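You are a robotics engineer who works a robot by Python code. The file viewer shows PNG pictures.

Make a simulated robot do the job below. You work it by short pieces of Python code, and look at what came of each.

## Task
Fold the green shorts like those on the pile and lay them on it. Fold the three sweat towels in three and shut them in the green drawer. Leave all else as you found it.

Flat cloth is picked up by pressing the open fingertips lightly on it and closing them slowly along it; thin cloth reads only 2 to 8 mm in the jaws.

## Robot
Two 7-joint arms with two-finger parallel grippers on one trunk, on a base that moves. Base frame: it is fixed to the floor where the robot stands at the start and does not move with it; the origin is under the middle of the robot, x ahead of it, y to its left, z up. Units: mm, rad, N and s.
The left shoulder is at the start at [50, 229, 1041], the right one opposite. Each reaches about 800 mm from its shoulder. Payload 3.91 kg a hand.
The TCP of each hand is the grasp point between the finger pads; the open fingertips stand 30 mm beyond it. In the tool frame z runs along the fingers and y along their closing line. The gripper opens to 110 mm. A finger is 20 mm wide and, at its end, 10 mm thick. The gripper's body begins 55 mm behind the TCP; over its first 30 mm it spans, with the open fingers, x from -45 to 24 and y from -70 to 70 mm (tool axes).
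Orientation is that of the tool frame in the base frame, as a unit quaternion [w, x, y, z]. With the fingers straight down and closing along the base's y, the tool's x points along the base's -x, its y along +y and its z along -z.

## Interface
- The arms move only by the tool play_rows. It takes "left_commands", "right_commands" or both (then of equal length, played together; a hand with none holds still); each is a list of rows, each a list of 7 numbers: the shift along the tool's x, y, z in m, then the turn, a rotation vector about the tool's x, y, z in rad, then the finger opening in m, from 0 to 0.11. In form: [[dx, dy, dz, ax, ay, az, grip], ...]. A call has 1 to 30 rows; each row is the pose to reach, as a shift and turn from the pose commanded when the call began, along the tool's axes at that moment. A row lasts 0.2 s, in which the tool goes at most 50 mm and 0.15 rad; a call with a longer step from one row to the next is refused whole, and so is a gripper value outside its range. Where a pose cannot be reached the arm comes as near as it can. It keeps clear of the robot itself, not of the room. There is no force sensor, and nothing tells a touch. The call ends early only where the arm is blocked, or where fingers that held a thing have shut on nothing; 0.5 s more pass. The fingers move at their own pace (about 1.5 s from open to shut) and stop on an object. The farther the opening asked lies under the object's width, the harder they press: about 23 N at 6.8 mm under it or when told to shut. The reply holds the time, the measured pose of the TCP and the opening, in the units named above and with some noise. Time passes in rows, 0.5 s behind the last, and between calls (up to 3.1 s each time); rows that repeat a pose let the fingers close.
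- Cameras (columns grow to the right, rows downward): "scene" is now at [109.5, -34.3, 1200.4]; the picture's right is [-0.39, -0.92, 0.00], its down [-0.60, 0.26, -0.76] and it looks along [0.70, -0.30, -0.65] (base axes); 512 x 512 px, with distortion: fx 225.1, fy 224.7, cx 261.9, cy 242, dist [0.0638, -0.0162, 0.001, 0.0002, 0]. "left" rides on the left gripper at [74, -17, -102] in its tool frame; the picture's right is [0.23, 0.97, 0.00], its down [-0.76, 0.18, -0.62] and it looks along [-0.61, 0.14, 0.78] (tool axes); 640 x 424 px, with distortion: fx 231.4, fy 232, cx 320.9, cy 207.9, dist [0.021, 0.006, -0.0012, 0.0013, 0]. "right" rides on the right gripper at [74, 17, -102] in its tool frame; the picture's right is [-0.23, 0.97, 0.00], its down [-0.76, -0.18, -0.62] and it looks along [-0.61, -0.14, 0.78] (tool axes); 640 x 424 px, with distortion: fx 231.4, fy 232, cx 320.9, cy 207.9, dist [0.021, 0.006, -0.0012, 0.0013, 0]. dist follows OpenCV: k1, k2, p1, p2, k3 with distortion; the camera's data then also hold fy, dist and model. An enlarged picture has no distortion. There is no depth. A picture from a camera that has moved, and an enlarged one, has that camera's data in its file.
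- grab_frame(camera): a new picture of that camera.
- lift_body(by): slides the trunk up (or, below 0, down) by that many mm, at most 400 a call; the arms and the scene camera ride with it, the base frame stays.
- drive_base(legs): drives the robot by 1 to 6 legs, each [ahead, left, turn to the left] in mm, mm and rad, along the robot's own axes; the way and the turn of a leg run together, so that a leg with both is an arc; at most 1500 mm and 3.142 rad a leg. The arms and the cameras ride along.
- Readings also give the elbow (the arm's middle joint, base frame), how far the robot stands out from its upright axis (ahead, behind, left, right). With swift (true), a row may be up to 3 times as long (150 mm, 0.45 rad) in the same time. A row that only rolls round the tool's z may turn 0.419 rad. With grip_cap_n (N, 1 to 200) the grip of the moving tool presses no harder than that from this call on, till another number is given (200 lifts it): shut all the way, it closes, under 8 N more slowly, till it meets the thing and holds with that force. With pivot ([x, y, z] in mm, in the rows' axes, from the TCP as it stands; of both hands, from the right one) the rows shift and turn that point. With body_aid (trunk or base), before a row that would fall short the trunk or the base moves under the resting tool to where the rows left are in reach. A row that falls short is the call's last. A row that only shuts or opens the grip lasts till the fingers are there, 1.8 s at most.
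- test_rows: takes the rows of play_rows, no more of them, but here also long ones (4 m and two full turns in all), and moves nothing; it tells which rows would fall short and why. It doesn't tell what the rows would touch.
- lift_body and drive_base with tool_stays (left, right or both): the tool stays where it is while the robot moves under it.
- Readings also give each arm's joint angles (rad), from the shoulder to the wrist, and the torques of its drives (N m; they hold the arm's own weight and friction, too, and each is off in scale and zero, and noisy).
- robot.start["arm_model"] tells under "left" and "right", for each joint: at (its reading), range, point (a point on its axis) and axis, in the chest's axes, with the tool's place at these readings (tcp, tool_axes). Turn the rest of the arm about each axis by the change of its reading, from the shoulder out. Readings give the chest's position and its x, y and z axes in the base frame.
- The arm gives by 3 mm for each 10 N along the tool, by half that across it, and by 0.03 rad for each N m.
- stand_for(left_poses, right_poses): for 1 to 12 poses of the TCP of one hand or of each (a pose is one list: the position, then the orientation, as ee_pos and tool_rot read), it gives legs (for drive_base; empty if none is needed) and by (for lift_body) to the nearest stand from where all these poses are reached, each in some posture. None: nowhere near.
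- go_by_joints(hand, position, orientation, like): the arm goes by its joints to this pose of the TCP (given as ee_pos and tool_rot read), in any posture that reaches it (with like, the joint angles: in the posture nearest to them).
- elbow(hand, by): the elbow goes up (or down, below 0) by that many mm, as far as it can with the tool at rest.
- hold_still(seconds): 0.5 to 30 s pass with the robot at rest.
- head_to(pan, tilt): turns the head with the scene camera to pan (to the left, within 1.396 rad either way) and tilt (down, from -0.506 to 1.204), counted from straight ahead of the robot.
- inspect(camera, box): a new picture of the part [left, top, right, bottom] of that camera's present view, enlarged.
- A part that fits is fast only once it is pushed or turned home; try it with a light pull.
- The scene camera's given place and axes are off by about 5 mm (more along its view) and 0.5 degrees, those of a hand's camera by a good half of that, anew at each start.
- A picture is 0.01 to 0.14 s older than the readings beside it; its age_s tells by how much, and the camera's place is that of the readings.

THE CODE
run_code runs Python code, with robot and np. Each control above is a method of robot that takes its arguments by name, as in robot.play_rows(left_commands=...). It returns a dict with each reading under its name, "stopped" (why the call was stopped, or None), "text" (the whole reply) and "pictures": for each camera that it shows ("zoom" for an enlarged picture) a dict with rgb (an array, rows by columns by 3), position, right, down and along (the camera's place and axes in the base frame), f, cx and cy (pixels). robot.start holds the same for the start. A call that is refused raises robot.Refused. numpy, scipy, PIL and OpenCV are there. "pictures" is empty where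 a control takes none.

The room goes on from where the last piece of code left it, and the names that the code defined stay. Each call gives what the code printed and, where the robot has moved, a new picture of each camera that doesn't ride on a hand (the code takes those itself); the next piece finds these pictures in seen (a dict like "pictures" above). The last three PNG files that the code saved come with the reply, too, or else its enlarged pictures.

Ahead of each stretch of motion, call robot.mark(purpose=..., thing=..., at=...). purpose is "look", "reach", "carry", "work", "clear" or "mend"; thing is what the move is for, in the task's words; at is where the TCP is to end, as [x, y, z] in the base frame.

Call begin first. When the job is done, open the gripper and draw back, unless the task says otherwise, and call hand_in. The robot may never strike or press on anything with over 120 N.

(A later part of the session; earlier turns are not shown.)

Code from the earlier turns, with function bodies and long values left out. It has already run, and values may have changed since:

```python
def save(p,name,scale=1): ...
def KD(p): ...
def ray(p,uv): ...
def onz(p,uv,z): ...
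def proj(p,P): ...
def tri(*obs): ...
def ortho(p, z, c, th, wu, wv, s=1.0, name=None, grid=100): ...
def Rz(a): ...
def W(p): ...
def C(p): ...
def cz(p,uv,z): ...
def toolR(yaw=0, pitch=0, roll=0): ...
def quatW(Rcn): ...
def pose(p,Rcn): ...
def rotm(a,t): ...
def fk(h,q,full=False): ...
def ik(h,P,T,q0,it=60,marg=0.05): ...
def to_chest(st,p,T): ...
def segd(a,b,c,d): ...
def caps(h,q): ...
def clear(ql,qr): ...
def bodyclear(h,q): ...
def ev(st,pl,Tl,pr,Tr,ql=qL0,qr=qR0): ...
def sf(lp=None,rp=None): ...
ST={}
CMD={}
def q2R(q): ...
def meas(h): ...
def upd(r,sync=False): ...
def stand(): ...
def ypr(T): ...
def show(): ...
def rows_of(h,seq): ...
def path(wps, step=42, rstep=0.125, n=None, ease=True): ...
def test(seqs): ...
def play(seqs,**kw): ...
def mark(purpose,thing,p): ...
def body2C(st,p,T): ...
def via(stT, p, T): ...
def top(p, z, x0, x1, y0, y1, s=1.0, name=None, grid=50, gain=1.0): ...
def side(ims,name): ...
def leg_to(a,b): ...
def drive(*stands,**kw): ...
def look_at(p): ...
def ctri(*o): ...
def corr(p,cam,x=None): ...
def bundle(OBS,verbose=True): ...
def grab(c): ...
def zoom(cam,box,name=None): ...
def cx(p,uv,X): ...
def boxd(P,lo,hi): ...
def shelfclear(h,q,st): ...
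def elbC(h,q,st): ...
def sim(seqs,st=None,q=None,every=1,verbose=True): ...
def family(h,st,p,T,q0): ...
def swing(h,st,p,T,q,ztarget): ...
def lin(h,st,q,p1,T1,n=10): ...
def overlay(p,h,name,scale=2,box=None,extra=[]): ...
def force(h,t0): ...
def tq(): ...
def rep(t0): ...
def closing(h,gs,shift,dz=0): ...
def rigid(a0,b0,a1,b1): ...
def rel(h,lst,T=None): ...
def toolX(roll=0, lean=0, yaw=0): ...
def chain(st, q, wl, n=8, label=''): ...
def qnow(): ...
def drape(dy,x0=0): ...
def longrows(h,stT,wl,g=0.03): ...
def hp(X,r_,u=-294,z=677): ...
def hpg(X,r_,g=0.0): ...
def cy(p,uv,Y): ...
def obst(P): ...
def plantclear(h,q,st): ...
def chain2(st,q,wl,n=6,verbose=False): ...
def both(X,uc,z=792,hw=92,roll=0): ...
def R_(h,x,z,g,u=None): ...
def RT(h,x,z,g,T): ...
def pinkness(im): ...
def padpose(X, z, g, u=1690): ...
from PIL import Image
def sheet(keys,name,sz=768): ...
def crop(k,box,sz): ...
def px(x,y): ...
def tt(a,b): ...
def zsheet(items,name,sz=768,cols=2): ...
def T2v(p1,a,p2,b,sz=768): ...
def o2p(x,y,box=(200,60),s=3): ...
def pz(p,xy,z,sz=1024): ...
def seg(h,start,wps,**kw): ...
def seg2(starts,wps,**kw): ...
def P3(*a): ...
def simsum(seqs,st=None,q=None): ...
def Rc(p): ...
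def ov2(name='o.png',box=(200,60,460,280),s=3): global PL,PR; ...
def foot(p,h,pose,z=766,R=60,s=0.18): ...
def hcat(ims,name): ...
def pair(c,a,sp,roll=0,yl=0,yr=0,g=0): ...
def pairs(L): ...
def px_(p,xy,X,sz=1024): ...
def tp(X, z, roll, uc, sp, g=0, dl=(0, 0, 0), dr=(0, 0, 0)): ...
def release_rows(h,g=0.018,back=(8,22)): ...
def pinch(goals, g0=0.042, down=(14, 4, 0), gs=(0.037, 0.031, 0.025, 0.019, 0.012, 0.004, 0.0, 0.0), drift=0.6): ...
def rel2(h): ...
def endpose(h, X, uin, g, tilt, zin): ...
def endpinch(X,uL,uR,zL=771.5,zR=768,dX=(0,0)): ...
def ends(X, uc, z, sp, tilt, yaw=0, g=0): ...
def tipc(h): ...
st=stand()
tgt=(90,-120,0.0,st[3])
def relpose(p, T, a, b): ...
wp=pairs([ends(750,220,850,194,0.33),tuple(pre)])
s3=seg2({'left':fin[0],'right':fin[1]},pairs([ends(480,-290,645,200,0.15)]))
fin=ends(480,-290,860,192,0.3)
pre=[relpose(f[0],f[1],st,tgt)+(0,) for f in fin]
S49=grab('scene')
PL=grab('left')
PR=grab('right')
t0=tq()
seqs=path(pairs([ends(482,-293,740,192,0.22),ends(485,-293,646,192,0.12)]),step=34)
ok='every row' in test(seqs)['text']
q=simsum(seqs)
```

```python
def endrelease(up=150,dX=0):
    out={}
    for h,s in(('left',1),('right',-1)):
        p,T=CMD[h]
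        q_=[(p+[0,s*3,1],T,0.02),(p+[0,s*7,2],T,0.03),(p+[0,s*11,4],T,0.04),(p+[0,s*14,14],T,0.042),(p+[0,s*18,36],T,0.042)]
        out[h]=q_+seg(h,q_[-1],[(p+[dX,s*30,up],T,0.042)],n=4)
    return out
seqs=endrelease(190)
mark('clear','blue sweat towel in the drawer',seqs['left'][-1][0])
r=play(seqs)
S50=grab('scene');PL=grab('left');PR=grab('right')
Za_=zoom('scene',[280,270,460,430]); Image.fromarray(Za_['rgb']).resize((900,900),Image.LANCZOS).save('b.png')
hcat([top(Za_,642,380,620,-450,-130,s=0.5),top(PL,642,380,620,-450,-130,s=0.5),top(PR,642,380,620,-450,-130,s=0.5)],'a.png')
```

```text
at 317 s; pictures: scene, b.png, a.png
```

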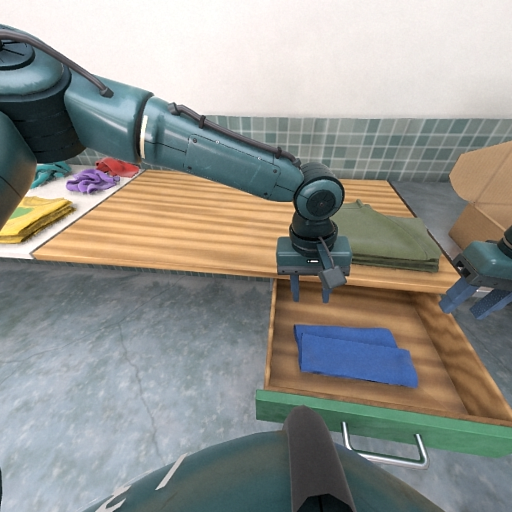

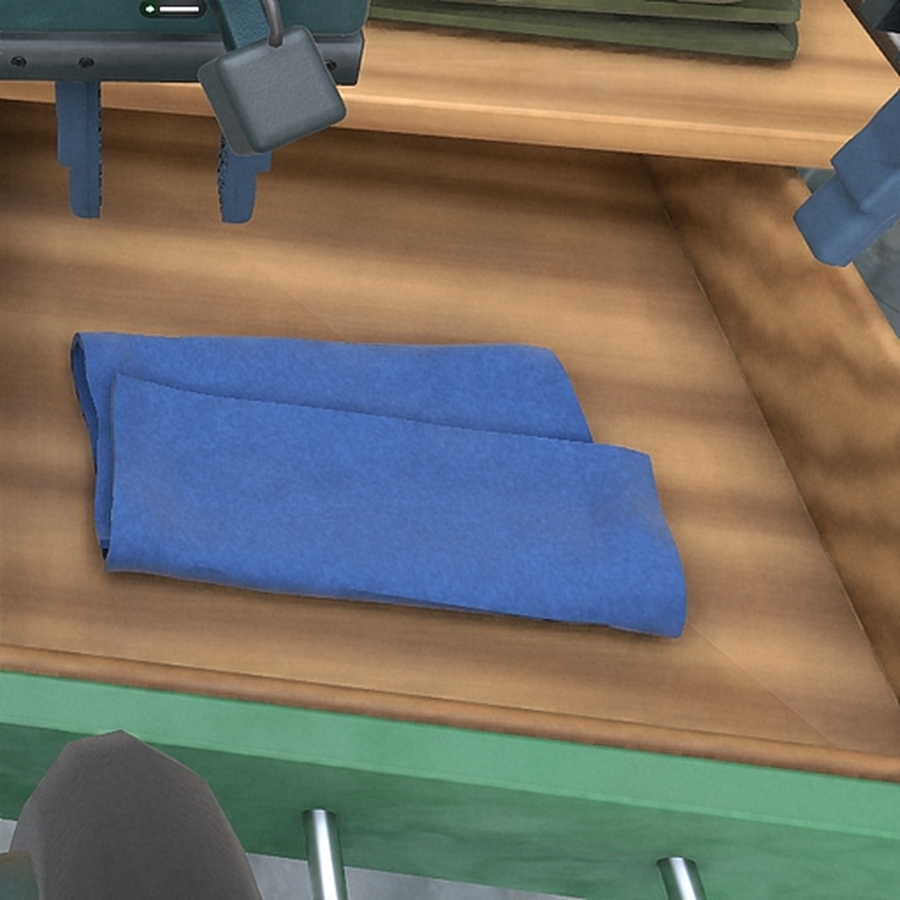

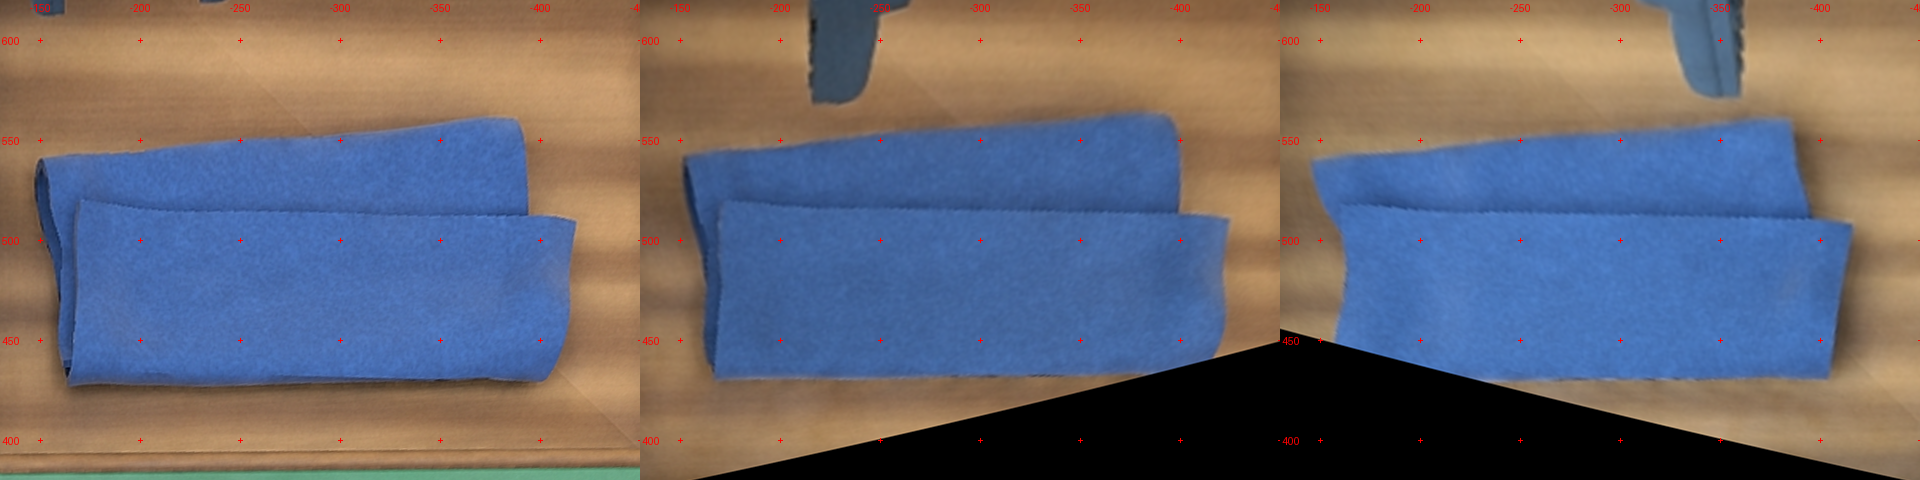

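```python
ZB=Za_
def find(p,P,r=14):
    uv=proj(p,[W(P3(*P))])[0];return [int(uv[0]-r),int(uv[1]-r),int(uv[0]+r),int(uv[1]+r)]
items=[('scene',find(S50,(518,-168,645),22)),('left',find(PL,(518,-168,645),45)),('right',find(PR,(518,-168,645),30)),('scene',find(S50,(511,-410,645),22)),('left',find(PL,(511,-410,645),30)),('right',find(PR,(511,-410,645),45))]
ZK=zsheet(items,'a.png',sz=560,cols=3)
ZE=zsheet([('scene',[290,345,360,395]),('scene',[350,350,430,400])],'b.png')
```

```text
at 317 s; pictures: a.png, b.png
```

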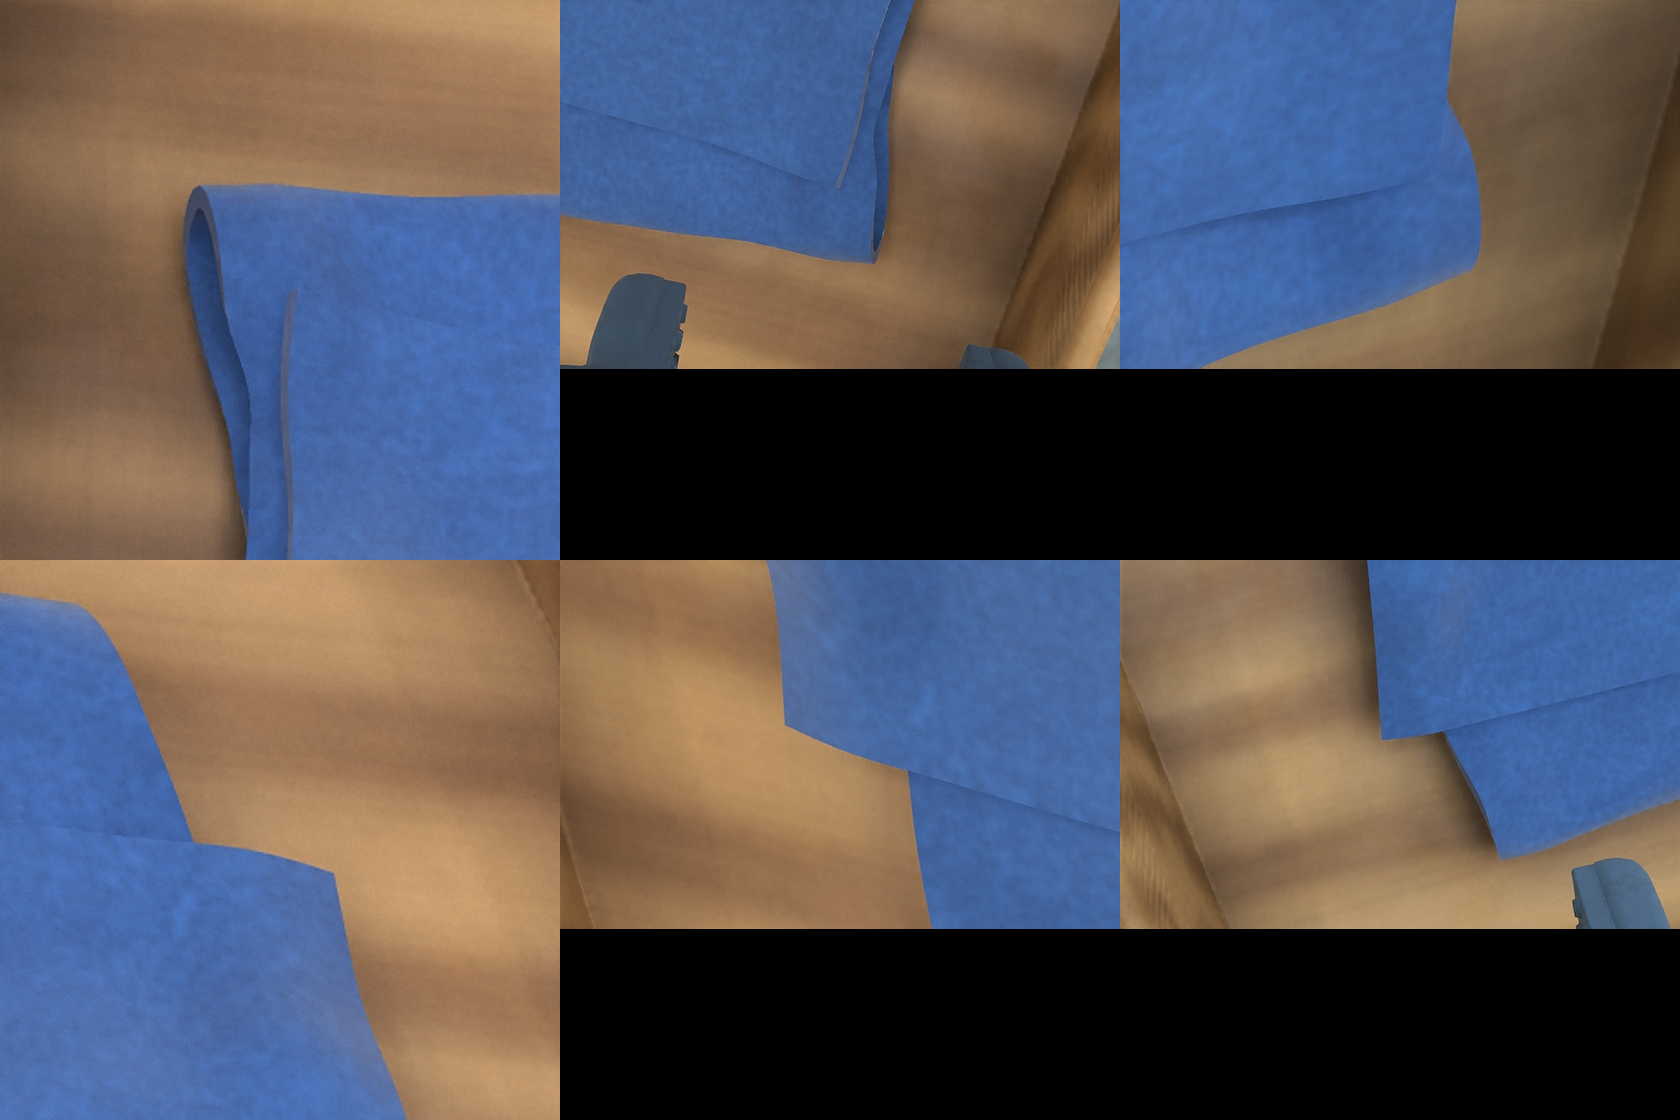

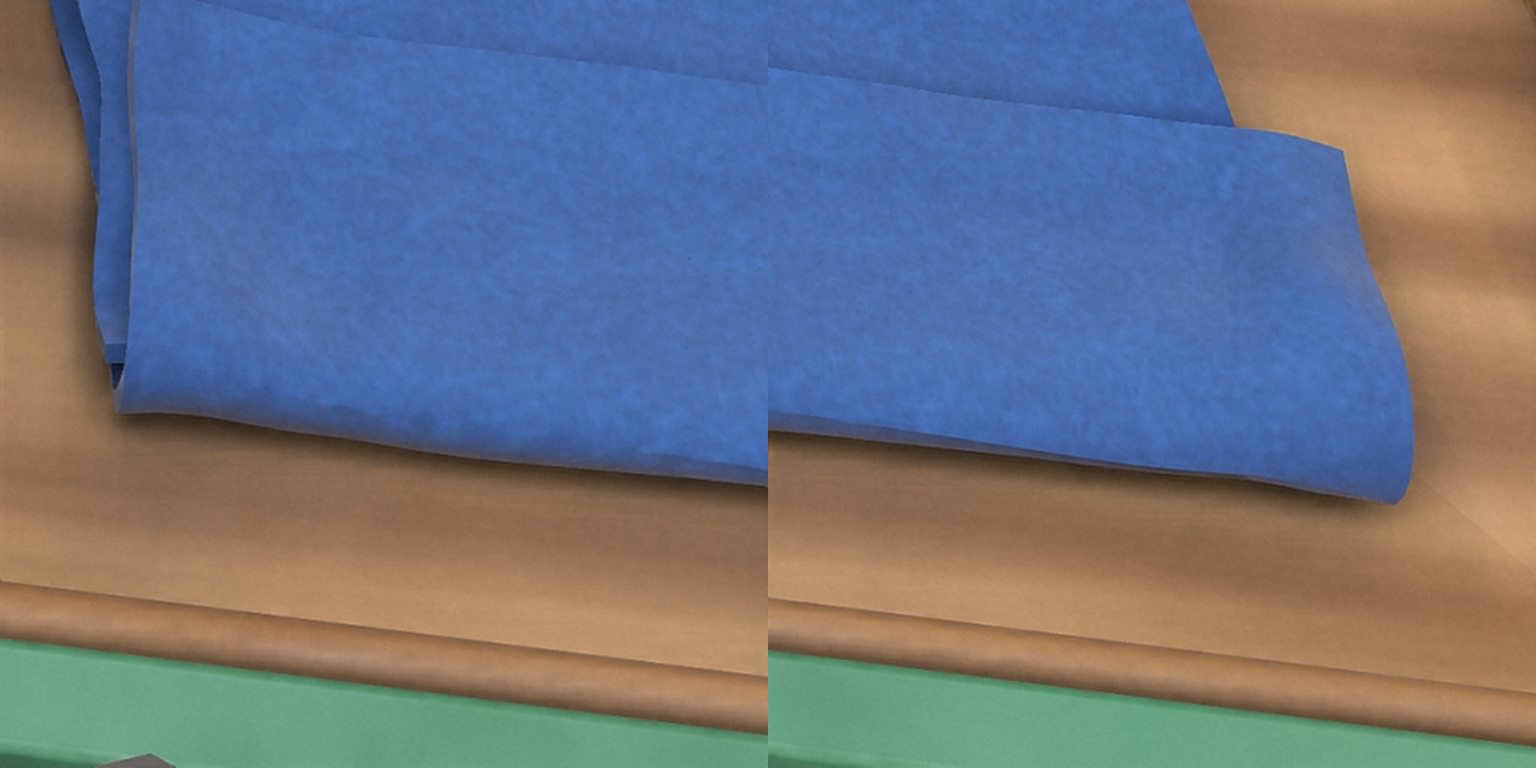

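```python
def TN(sz,*o):
    return ctri(*[(p,((a[0]+.5)*p['rgb'].shape[1]/sz-.5,(a[1]+.5)*p['rgb'].shape[1]/sz-.5)) for p,a in o])
print('TL',TN(560,(ZK[0],(297,289)),(ZK[1],(277,187))))
print('TR',TN(560,(ZK[3],(334,313)),(ZK[4],(225,165)),(ZK[5],(262,180))),TN(560,(ZK[4],(225,165)),(ZK[5],(262,180))),TN(560,(ZK[3],(334,313)),(ZK[5],(262,180))))
print('FL',TN(560,(ZK[0],(203,186)),(ZK[1],(314,263)),(ZK[2],(357,268))))
print('FR',TN(560,(ZK[3],(85,47)),(ZK[5],(381,299))))
print('cross',TN(560,(ZK[3],(193,282)),(ZK[4],(348,210)),(ZK[5],(324,172))))
```

```text
TL (array([ 519.1, -170.2,  643.6]), [0.0, 0.0])
TR (array([ 506.9, -415.9,  649.6]), [2.1, 2.4, 0.4]) (array([ 506.8, -416. ,  652.3]), [1.1, 1.1]) (array([ 507.4, -416. ,  646. ]), [0.2, 0.2])
FL (array([ 538.1, -150.9,  649. ]), [1.5, 1.3, 0.5])
FR (array([ 557.3, -385.3,  648. ]), [0.8, 0.8])
cross (array([ 511.6, -394.9,  644.3]), [1.8, 1.8, 0.8])
at 317 s; pictures: none, as the robot has not moved
```

```python
def xpose(Xin,u,zin,g,tilt,outer=1):
    # closing along X; the inner pad's tip corner at (Xin,u,zin); the outer finger (+X if outer=1) is lower by tilt
    T=toolX(-outer*tilt);y=T[:,1]*outer
    return (P3(Xin,u,zin)+y*g*500-30*T[:,2],T,g)
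gl=xpose(486,-185,645.5,0.039,0.07);gr=xpose(475,-397,642.5,0.039,0.07)
up=lambda p,d:(p[0]+[0,0,d],p[1],p[2])
wp={'left':[((492,-178,800),toolR(-1.1,0,-0.05),0.039),up(gl,28)],'right':[((488,-408,800),toolR(-1.1,0,0.05),0.039),up(gr,28)]}
seqs=path(wp,rstep=0.135);print(len(seqs['left']))
ok='every row' in test(seqs)['text']; q=simsum(seqs)
if ok:
    mark('mend','blue sweat towel, top flap corners',gl[0])
    r=play(seqs);ov2()
    hcat([foot(PL,'left',gl,646),foot(PR,'right',gr,644)],'a.png')
```

```text
14
every row is in reach
{'err': 0, 'arms': 51, 'shL': 658, 'shR': 1014, 'bL': 153, 'bR': 252} qL [1.58, -0.03, -2.03, 1.35, 1.76, -1.14, -0.24] qR [1.37, 1.0, -1.77, 1.83, -1.72, 1.3, -0.71] elb [ 445.2   76.7 1019. ] [ 312.5 -602.1  985.8]
at 321 s; pictures: scene, o.png, a.png
```

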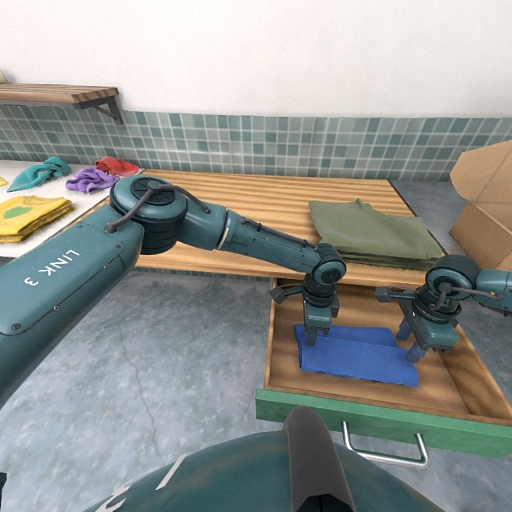

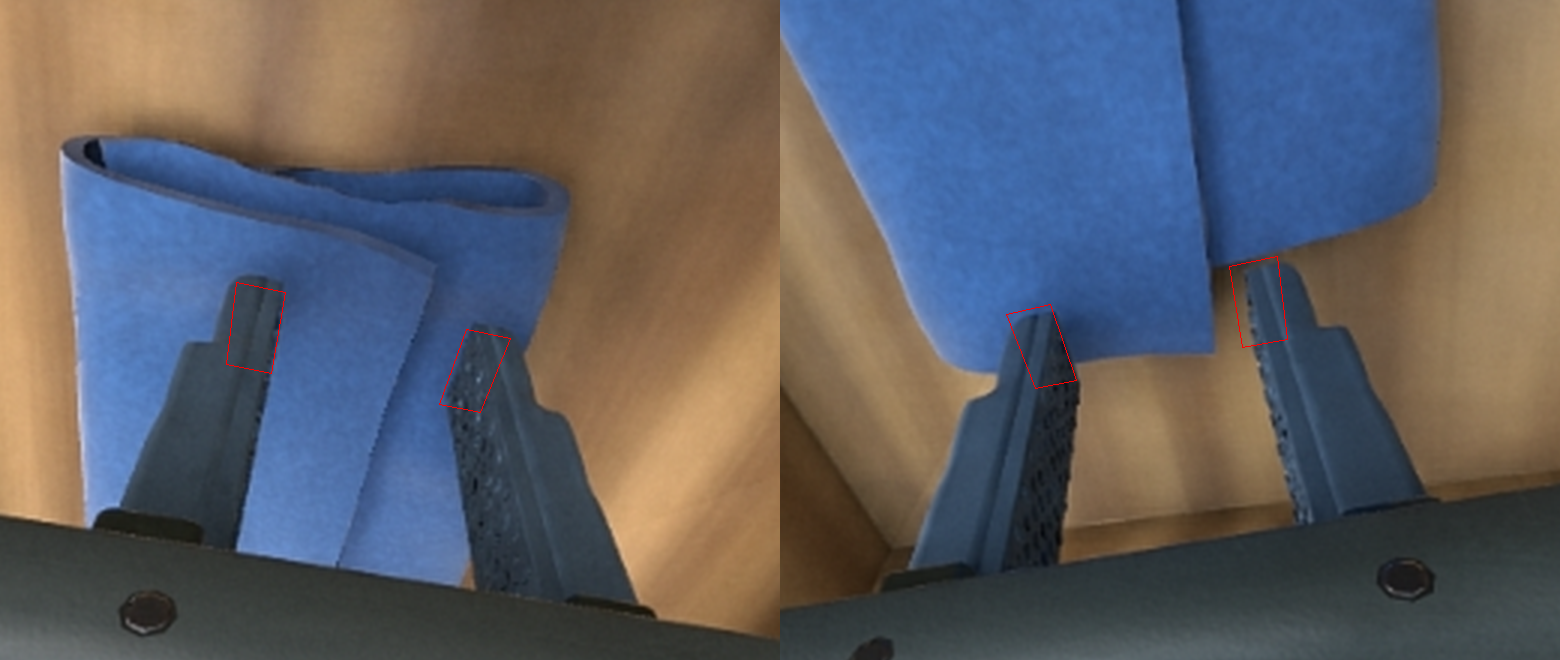

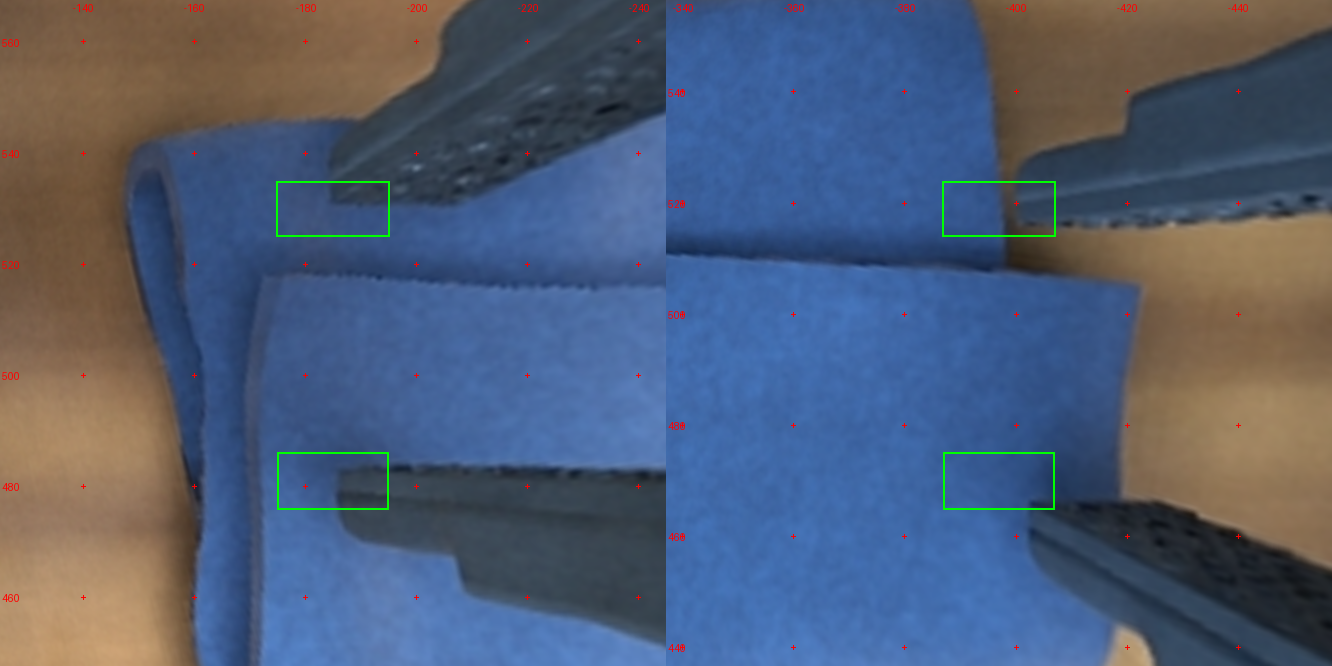

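```python
t0=tq()
gl=xpose(484,-185,646.5,0.039,0.07);gr=xpose(473,-398,643,0.039,0.07)
r=play({'left':[up(gl,d) for d in(14,4,0)],'right':[up(gr,d) for d in(14,4,0)]});rep(t0);ov2(box=(220,70,440,250),s=4)
```

```text
left cmd [ 505.6 -185.   675.1] err [-0.1 -0.2 -0.5] ypr [-1.573, -0.003, -0.067] F [0.1 1.7 5.3] open 38.9 [12.28, -0.34, 4.92, -0.55, -0.02, 0.01, -0.08]
right cmd [ 494.6 -398.   671.6] err [-0.5 -0.2 -0.4] ypr [-1.566, 0.001, -0.072] F [ 0.  -0.7  1.6] open 39.2 [14.12, 0.91, 7.99, 0.95, 0.05, -0.14, 0.08]
at 322 s; pictures: scene, o.png
```

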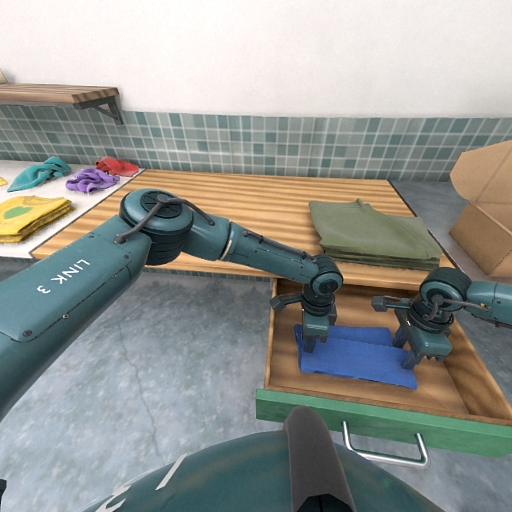

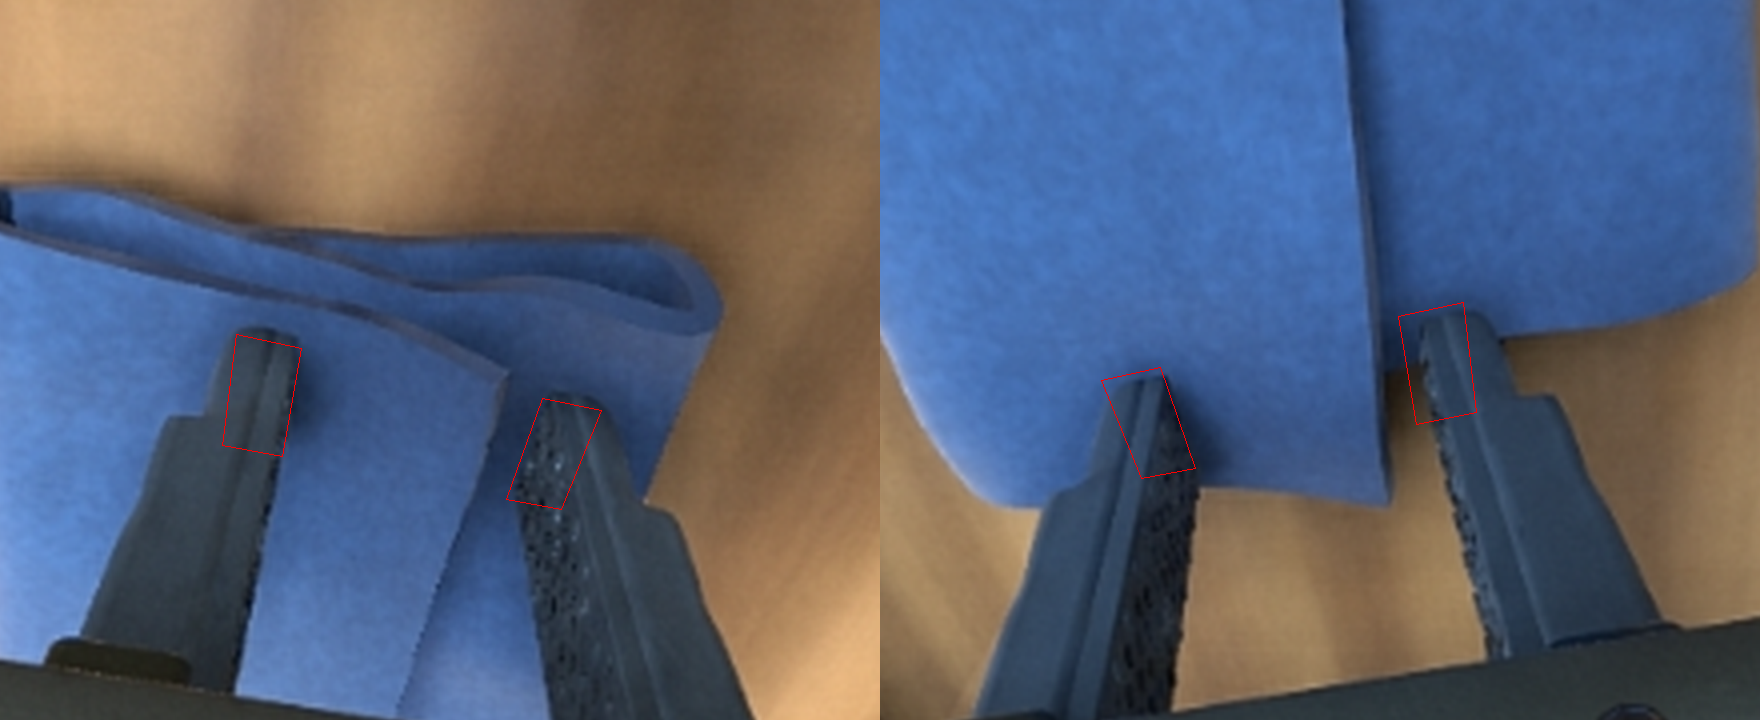

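```python
t0=tq()
gs=[0.039,0.033,0.027,0.021,0.015,0.009]
seqs={'left':[xpose(484,-185,644.5,g,0.07) for g in gs],'right':[xpose(473,-398,641,g,0.07) for g in gs]}
for h in seqs: seqs[h].append((seqs[h][-1][0]+[-2,0,0],seqs[h][-1][1],0.0)); seqs[h].append(seqs[h][-1])
r=play(seqs);rep(t0);ov2(box=(220,70,440,250),s=4)
```

```text
left cmd [ 488.6 -185.   674.1] err [ 0.3 -0.2  0.2] ypr [-1.569, 0.002, -0.063] F [ 1.2 -1.7  0.2] open 6.9 [11.63, 0.26, 4.51, -0.1, 0.24, -0.17, -0.14]
right cmd [ 477.6 -398.   670.6] err [ 0.1 -1.1  0.4] ypr [-1.571, -0.002, -0.069] F [2.5 1.2 3.2] open 8.2 [11.81, 1.7, 6.68, 1.04, 0.11, 0.18, 0.04]
at 324 s; pictures: scene, o.png
```

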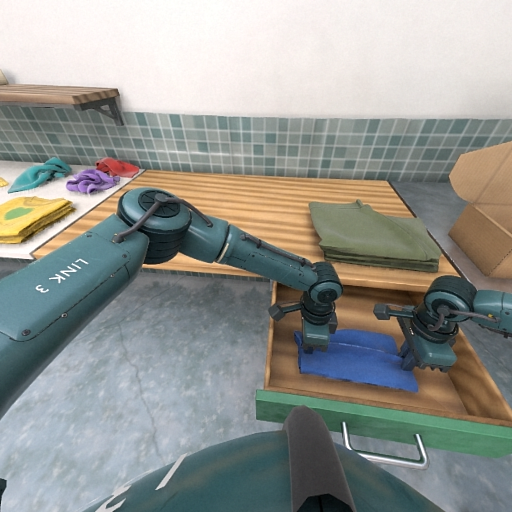

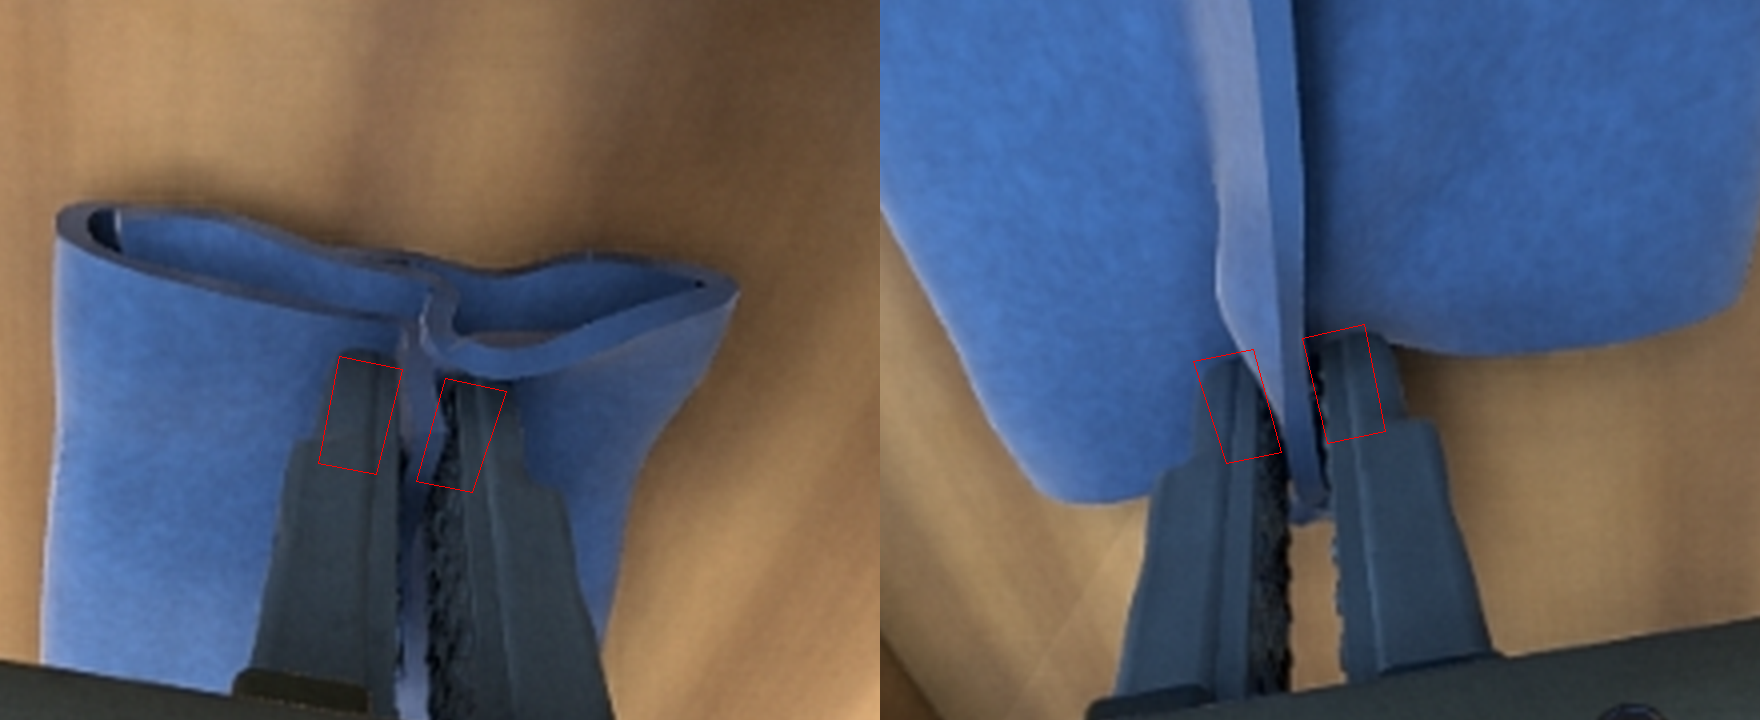

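```python
mark('mend','blue sweat towel, square the top flap',CMD['right'][0]+[30,20,10])
pl_,Tl=CMD['left'];pr_,Tr=CMD['right']
seqs={'left':[(pl_+d,Tl,0) for d in([0,0,6],[0,2,14],[1,6,20],[2,10,21])],'right':[(pr_+d,Tr,0) for d in([0,0,6],[3,3,14],[10,7,20],[16,11,21])]}
r=play(seqs);print(ST['left_opening'],ST['right_opening']);ov2(box=(180,50,480,270),s=3)
Za_=zoom('scene',[280,270,460,430])
hcat([top(Za_,645,380,620,-450,-130,s=0.5),top(PL,645,380,620,-300,-110,s=0.5),top(PR,645,380,620,-450,-260,s=0.5)],'a.png')
```

```text
6.7 4.8
at 325 s; pictures: scene, o.png, a.png
```

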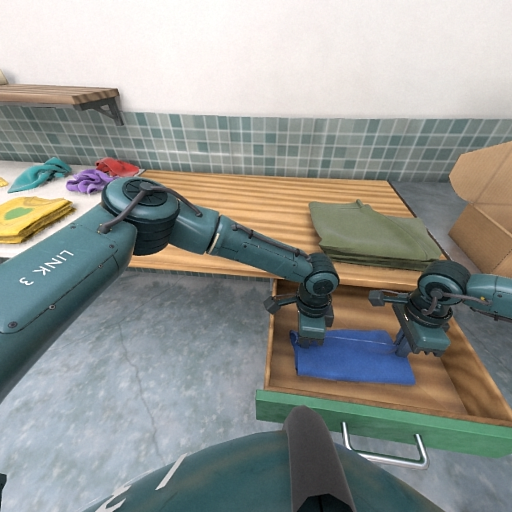

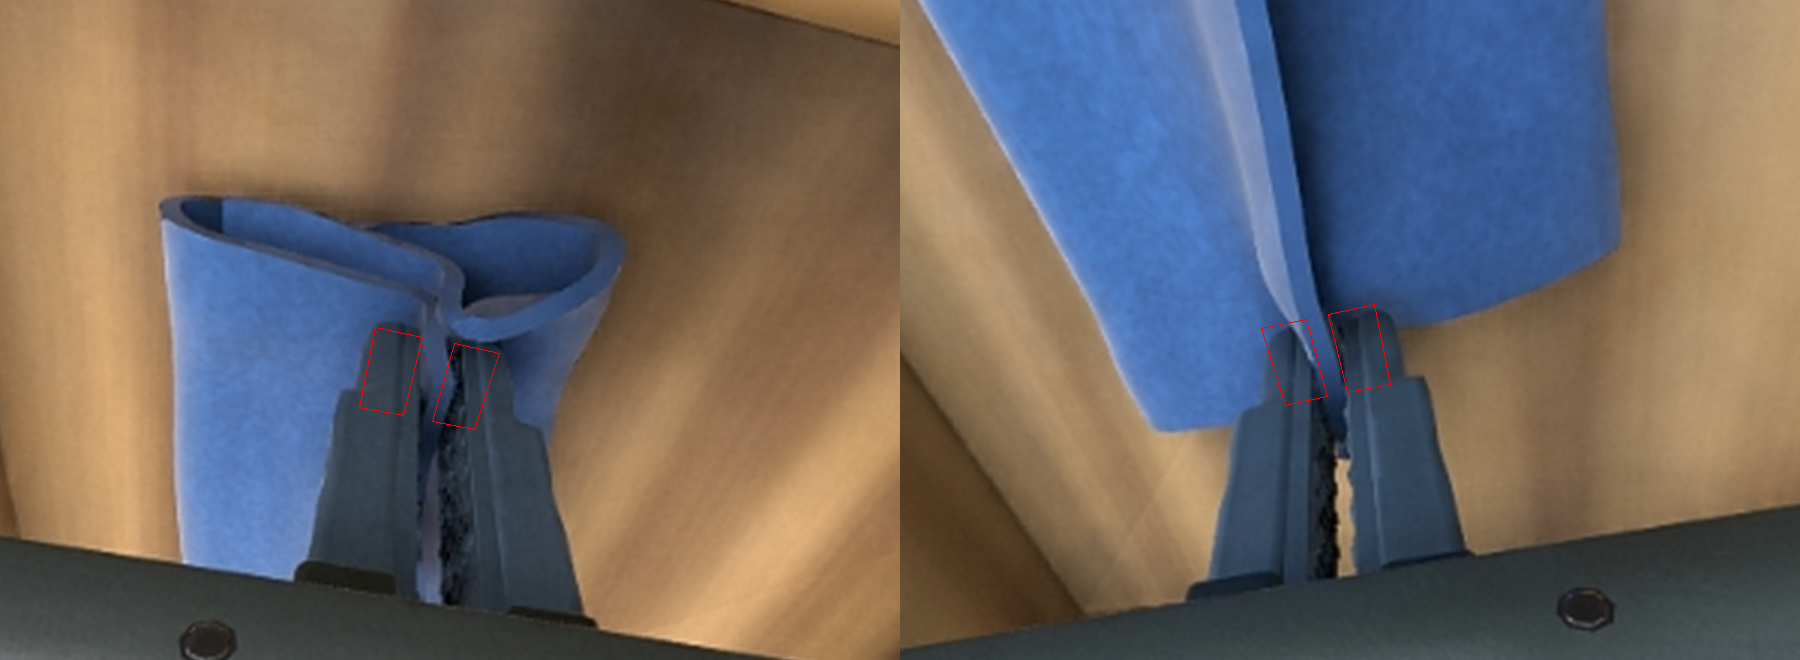

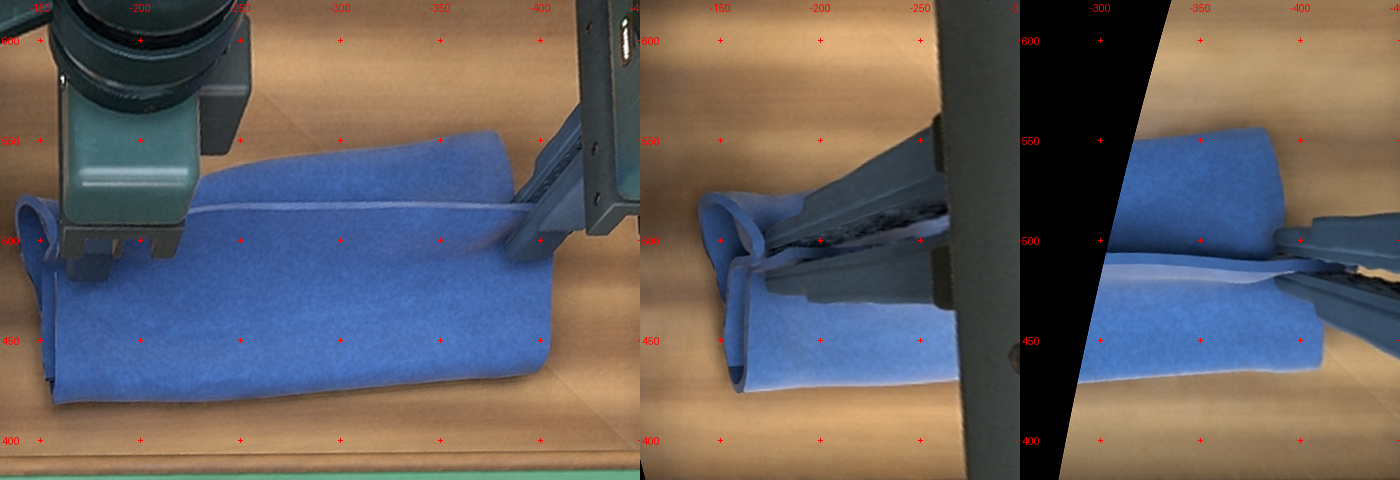

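```python
pl_,Tl=CMD['left'];pr_,Tr=CMD['right']
seqs={'left':[(pl_+d,Tl,0) for d in([0,0,-4],[1,0,-10],[1,0,-15],[1,0,-17])],'right':[(pr_+d,Tr,0) for d in([7,3,0],[15,6,-2],[22,8,-6],[25,9,-10])]}
r=play(seqs);print(ST['left_opening'],ST['right_opening'],tipc('left'),tipc('right'));ov2(box=(180,50,480,270),s=3)
Za_=zoom('scene',[280,270,460,430])
hcat([top(Za_,645,380,620,-450,-130,s=0.5),top(PL,645,380,620,-300,-110,s=0.5),top(PR,645,380,620,-450,-260,s=0.5)],'a.png')
```

```text
6.7 4.8 [ 489.5 -175.   648.2] [ 516.5 -378.   651.7]
at 326 s; pictures: scene, o.png, a.png
```

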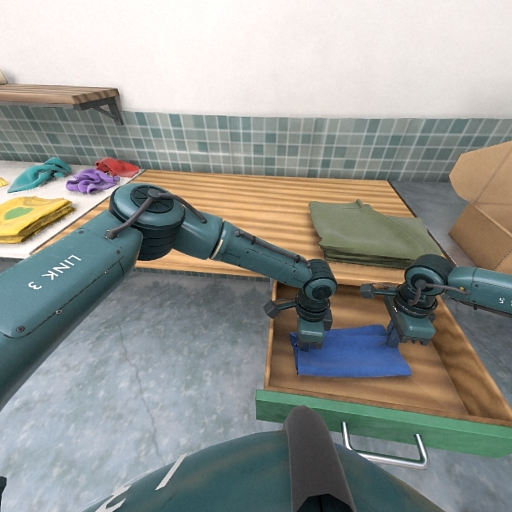

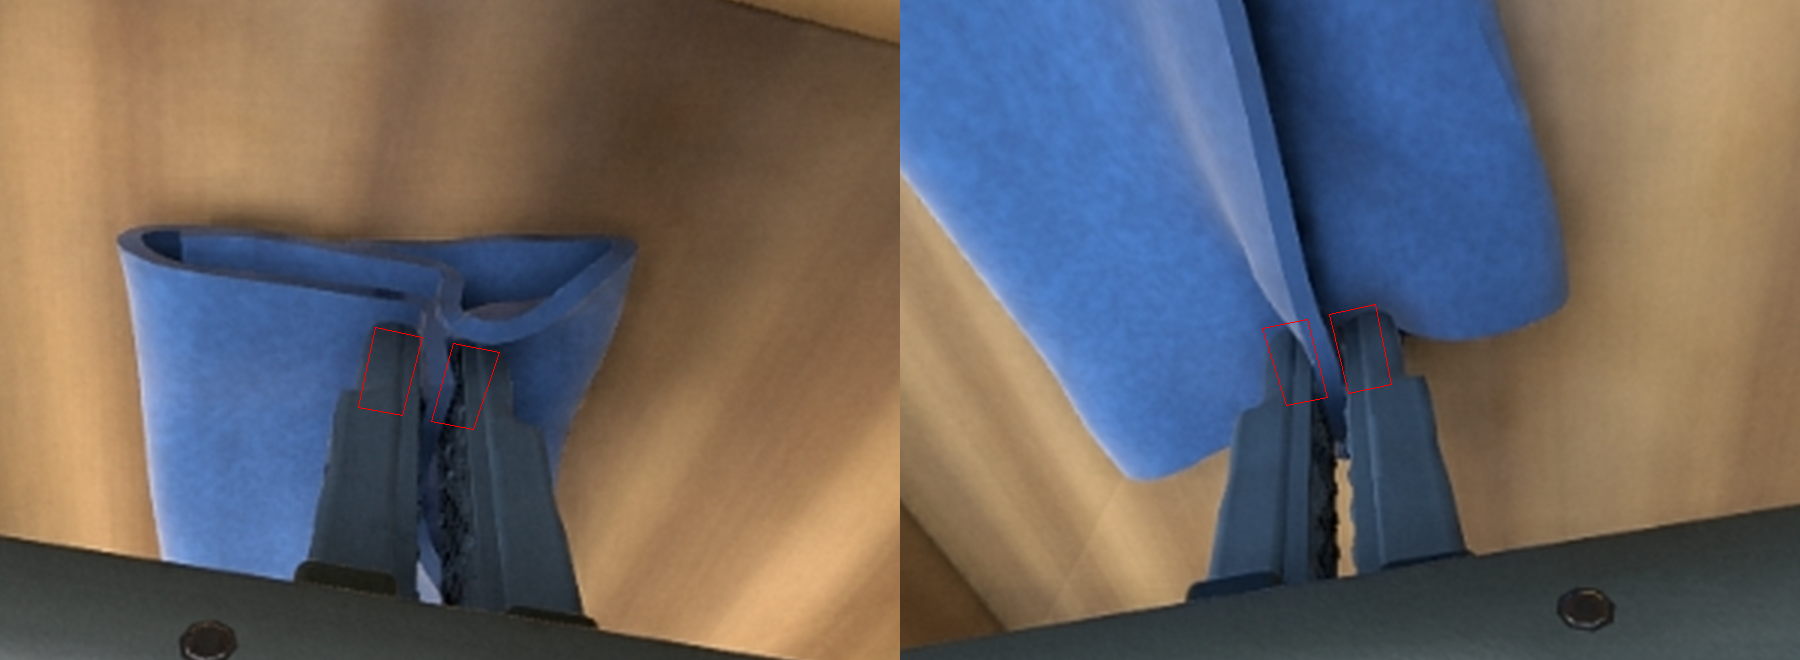

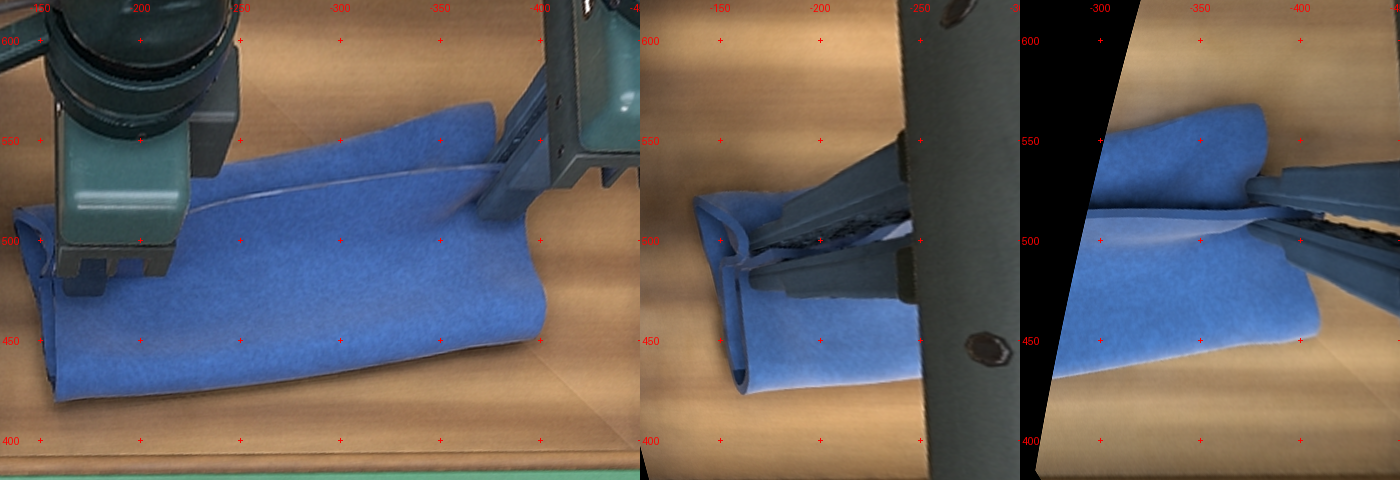

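```python
pl_,Tl=CMD['left'];pr_,Tr=CMD['right']
seqs={'left':[(pl_+d,Tl,0) for d in([3,0,3],[11,1,5],[20,2,5],[28,3,4],[32,3,2])],'right':[(pr_+d,Tr,0) for d in([0,0,6],[3,0,12],[7,0,13],[11,0,9],[12,0,3])]}
r=play(seqs);print(ST['left_opening'],ST['right_opening'],tipc('left'),tipc('right'));ov2(box=(180,50,480,270),s=3)
Za_=zoom('scene',[280,270,460,430])
hcat([top(Za_,645,380,620,-450,-130,s=0.5),top(PL,645,380,620,-300,-110,s=0.5),top(PR,645,380,620,-450,-260,s=0.5)],'a.png')
```

```text
6.7 4.8 [ 521.5 -172.   650.2] [ 528.5 -378.   654.7]
at 328 s; pictures: scene, o.png, a.png
```

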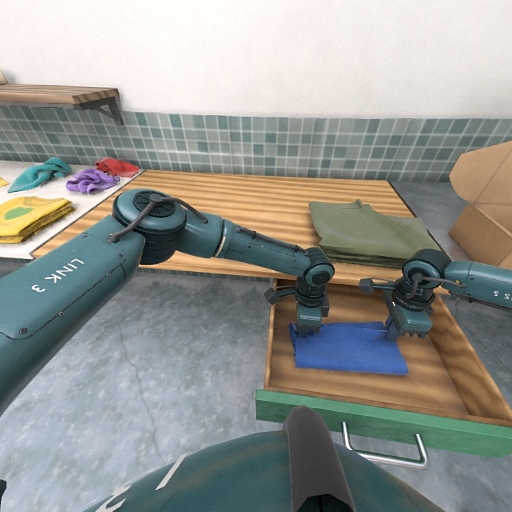

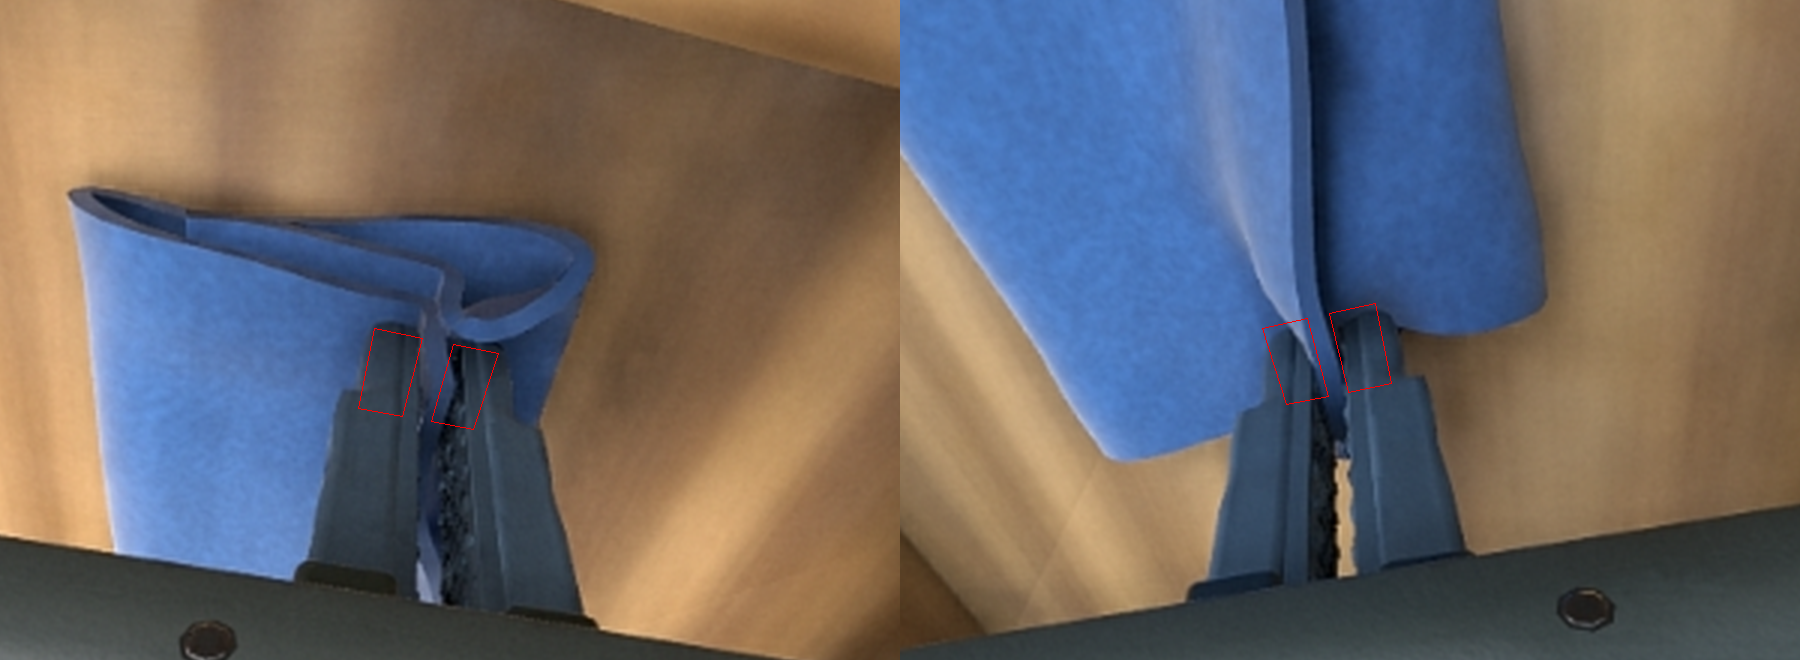

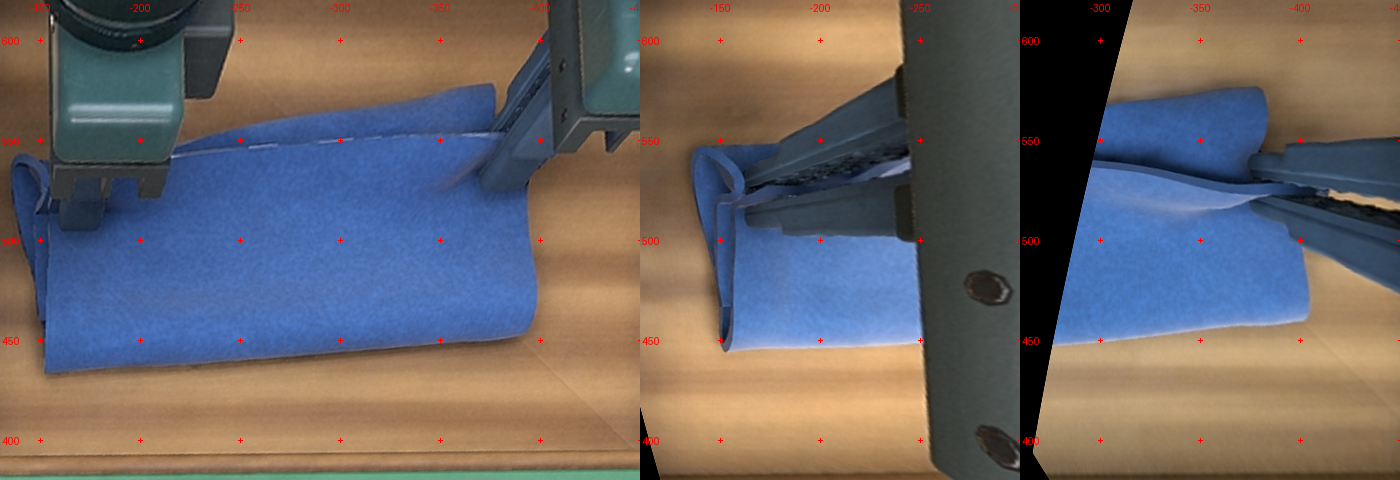

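```python
def tpose(c,roll,g): 
    T=toolX(roll);return (P3(*c)-30*T[:,2],T,g)
seqs={}
for h in('left','right'):
    c=tipc(h);c[2]=652
    s=[tpose(c+[2,0,1],0.02,0.014),tpose(c+[6,0,3],0.1,0.024),tpose(c+[11,0,5],0.18,0.03),tpose(c+[17,0,10],0.24,0.034),tpose(c+[20,0,26],0.26,0.036),tpose(c+[12,0,60],0.24,0.038)]
    e=((500,-60,900),toolX(0.1),0.042) if h=='left' else ((500,-330,900),toolX(0.1),0.042)
    seqs[h]=s+seg(h,s[-1],[((505,c[1],800),toolX(0.18),0.04),e],n=6)
ok='every row' in test(seqs)['text']; q=simsum(seqs)
if ok:
    mark('clear','blue sweat towel in the drawer',(500,-60,900))
    r=play(seqs)
    PL=grab('left');PR=grab('right');S51=grab('scene')
    Za_=zoom('scene',[270,270,450,430]); Image.fromarray(Za_['rgb']).resize((900,900),Image.LANCZOS).save('b.png')
    hcat([top(Za_,645,380,620,-450,-110,s=0.5),top(PL,645,380,620,-450,-110,s=0.5)],'a.png')
```

```text
every row is in reach
{'err': 0, 'arms': 46, 'shL': 631, 'shR': 933, 'bL': 175, 'bR': 234} qL [2.06, 0.44, -1.92, 1.9, 1.85, -1.3, -0.21] qR [1.74, 0.93, -1.56, 2.04, -1.5, 1.61, -0.47] elb [ 394.8  220.6 1154.3] [ 330.6 -588.7 1060. ]
at 331 s; pictures: scene, b.png, a.png
```

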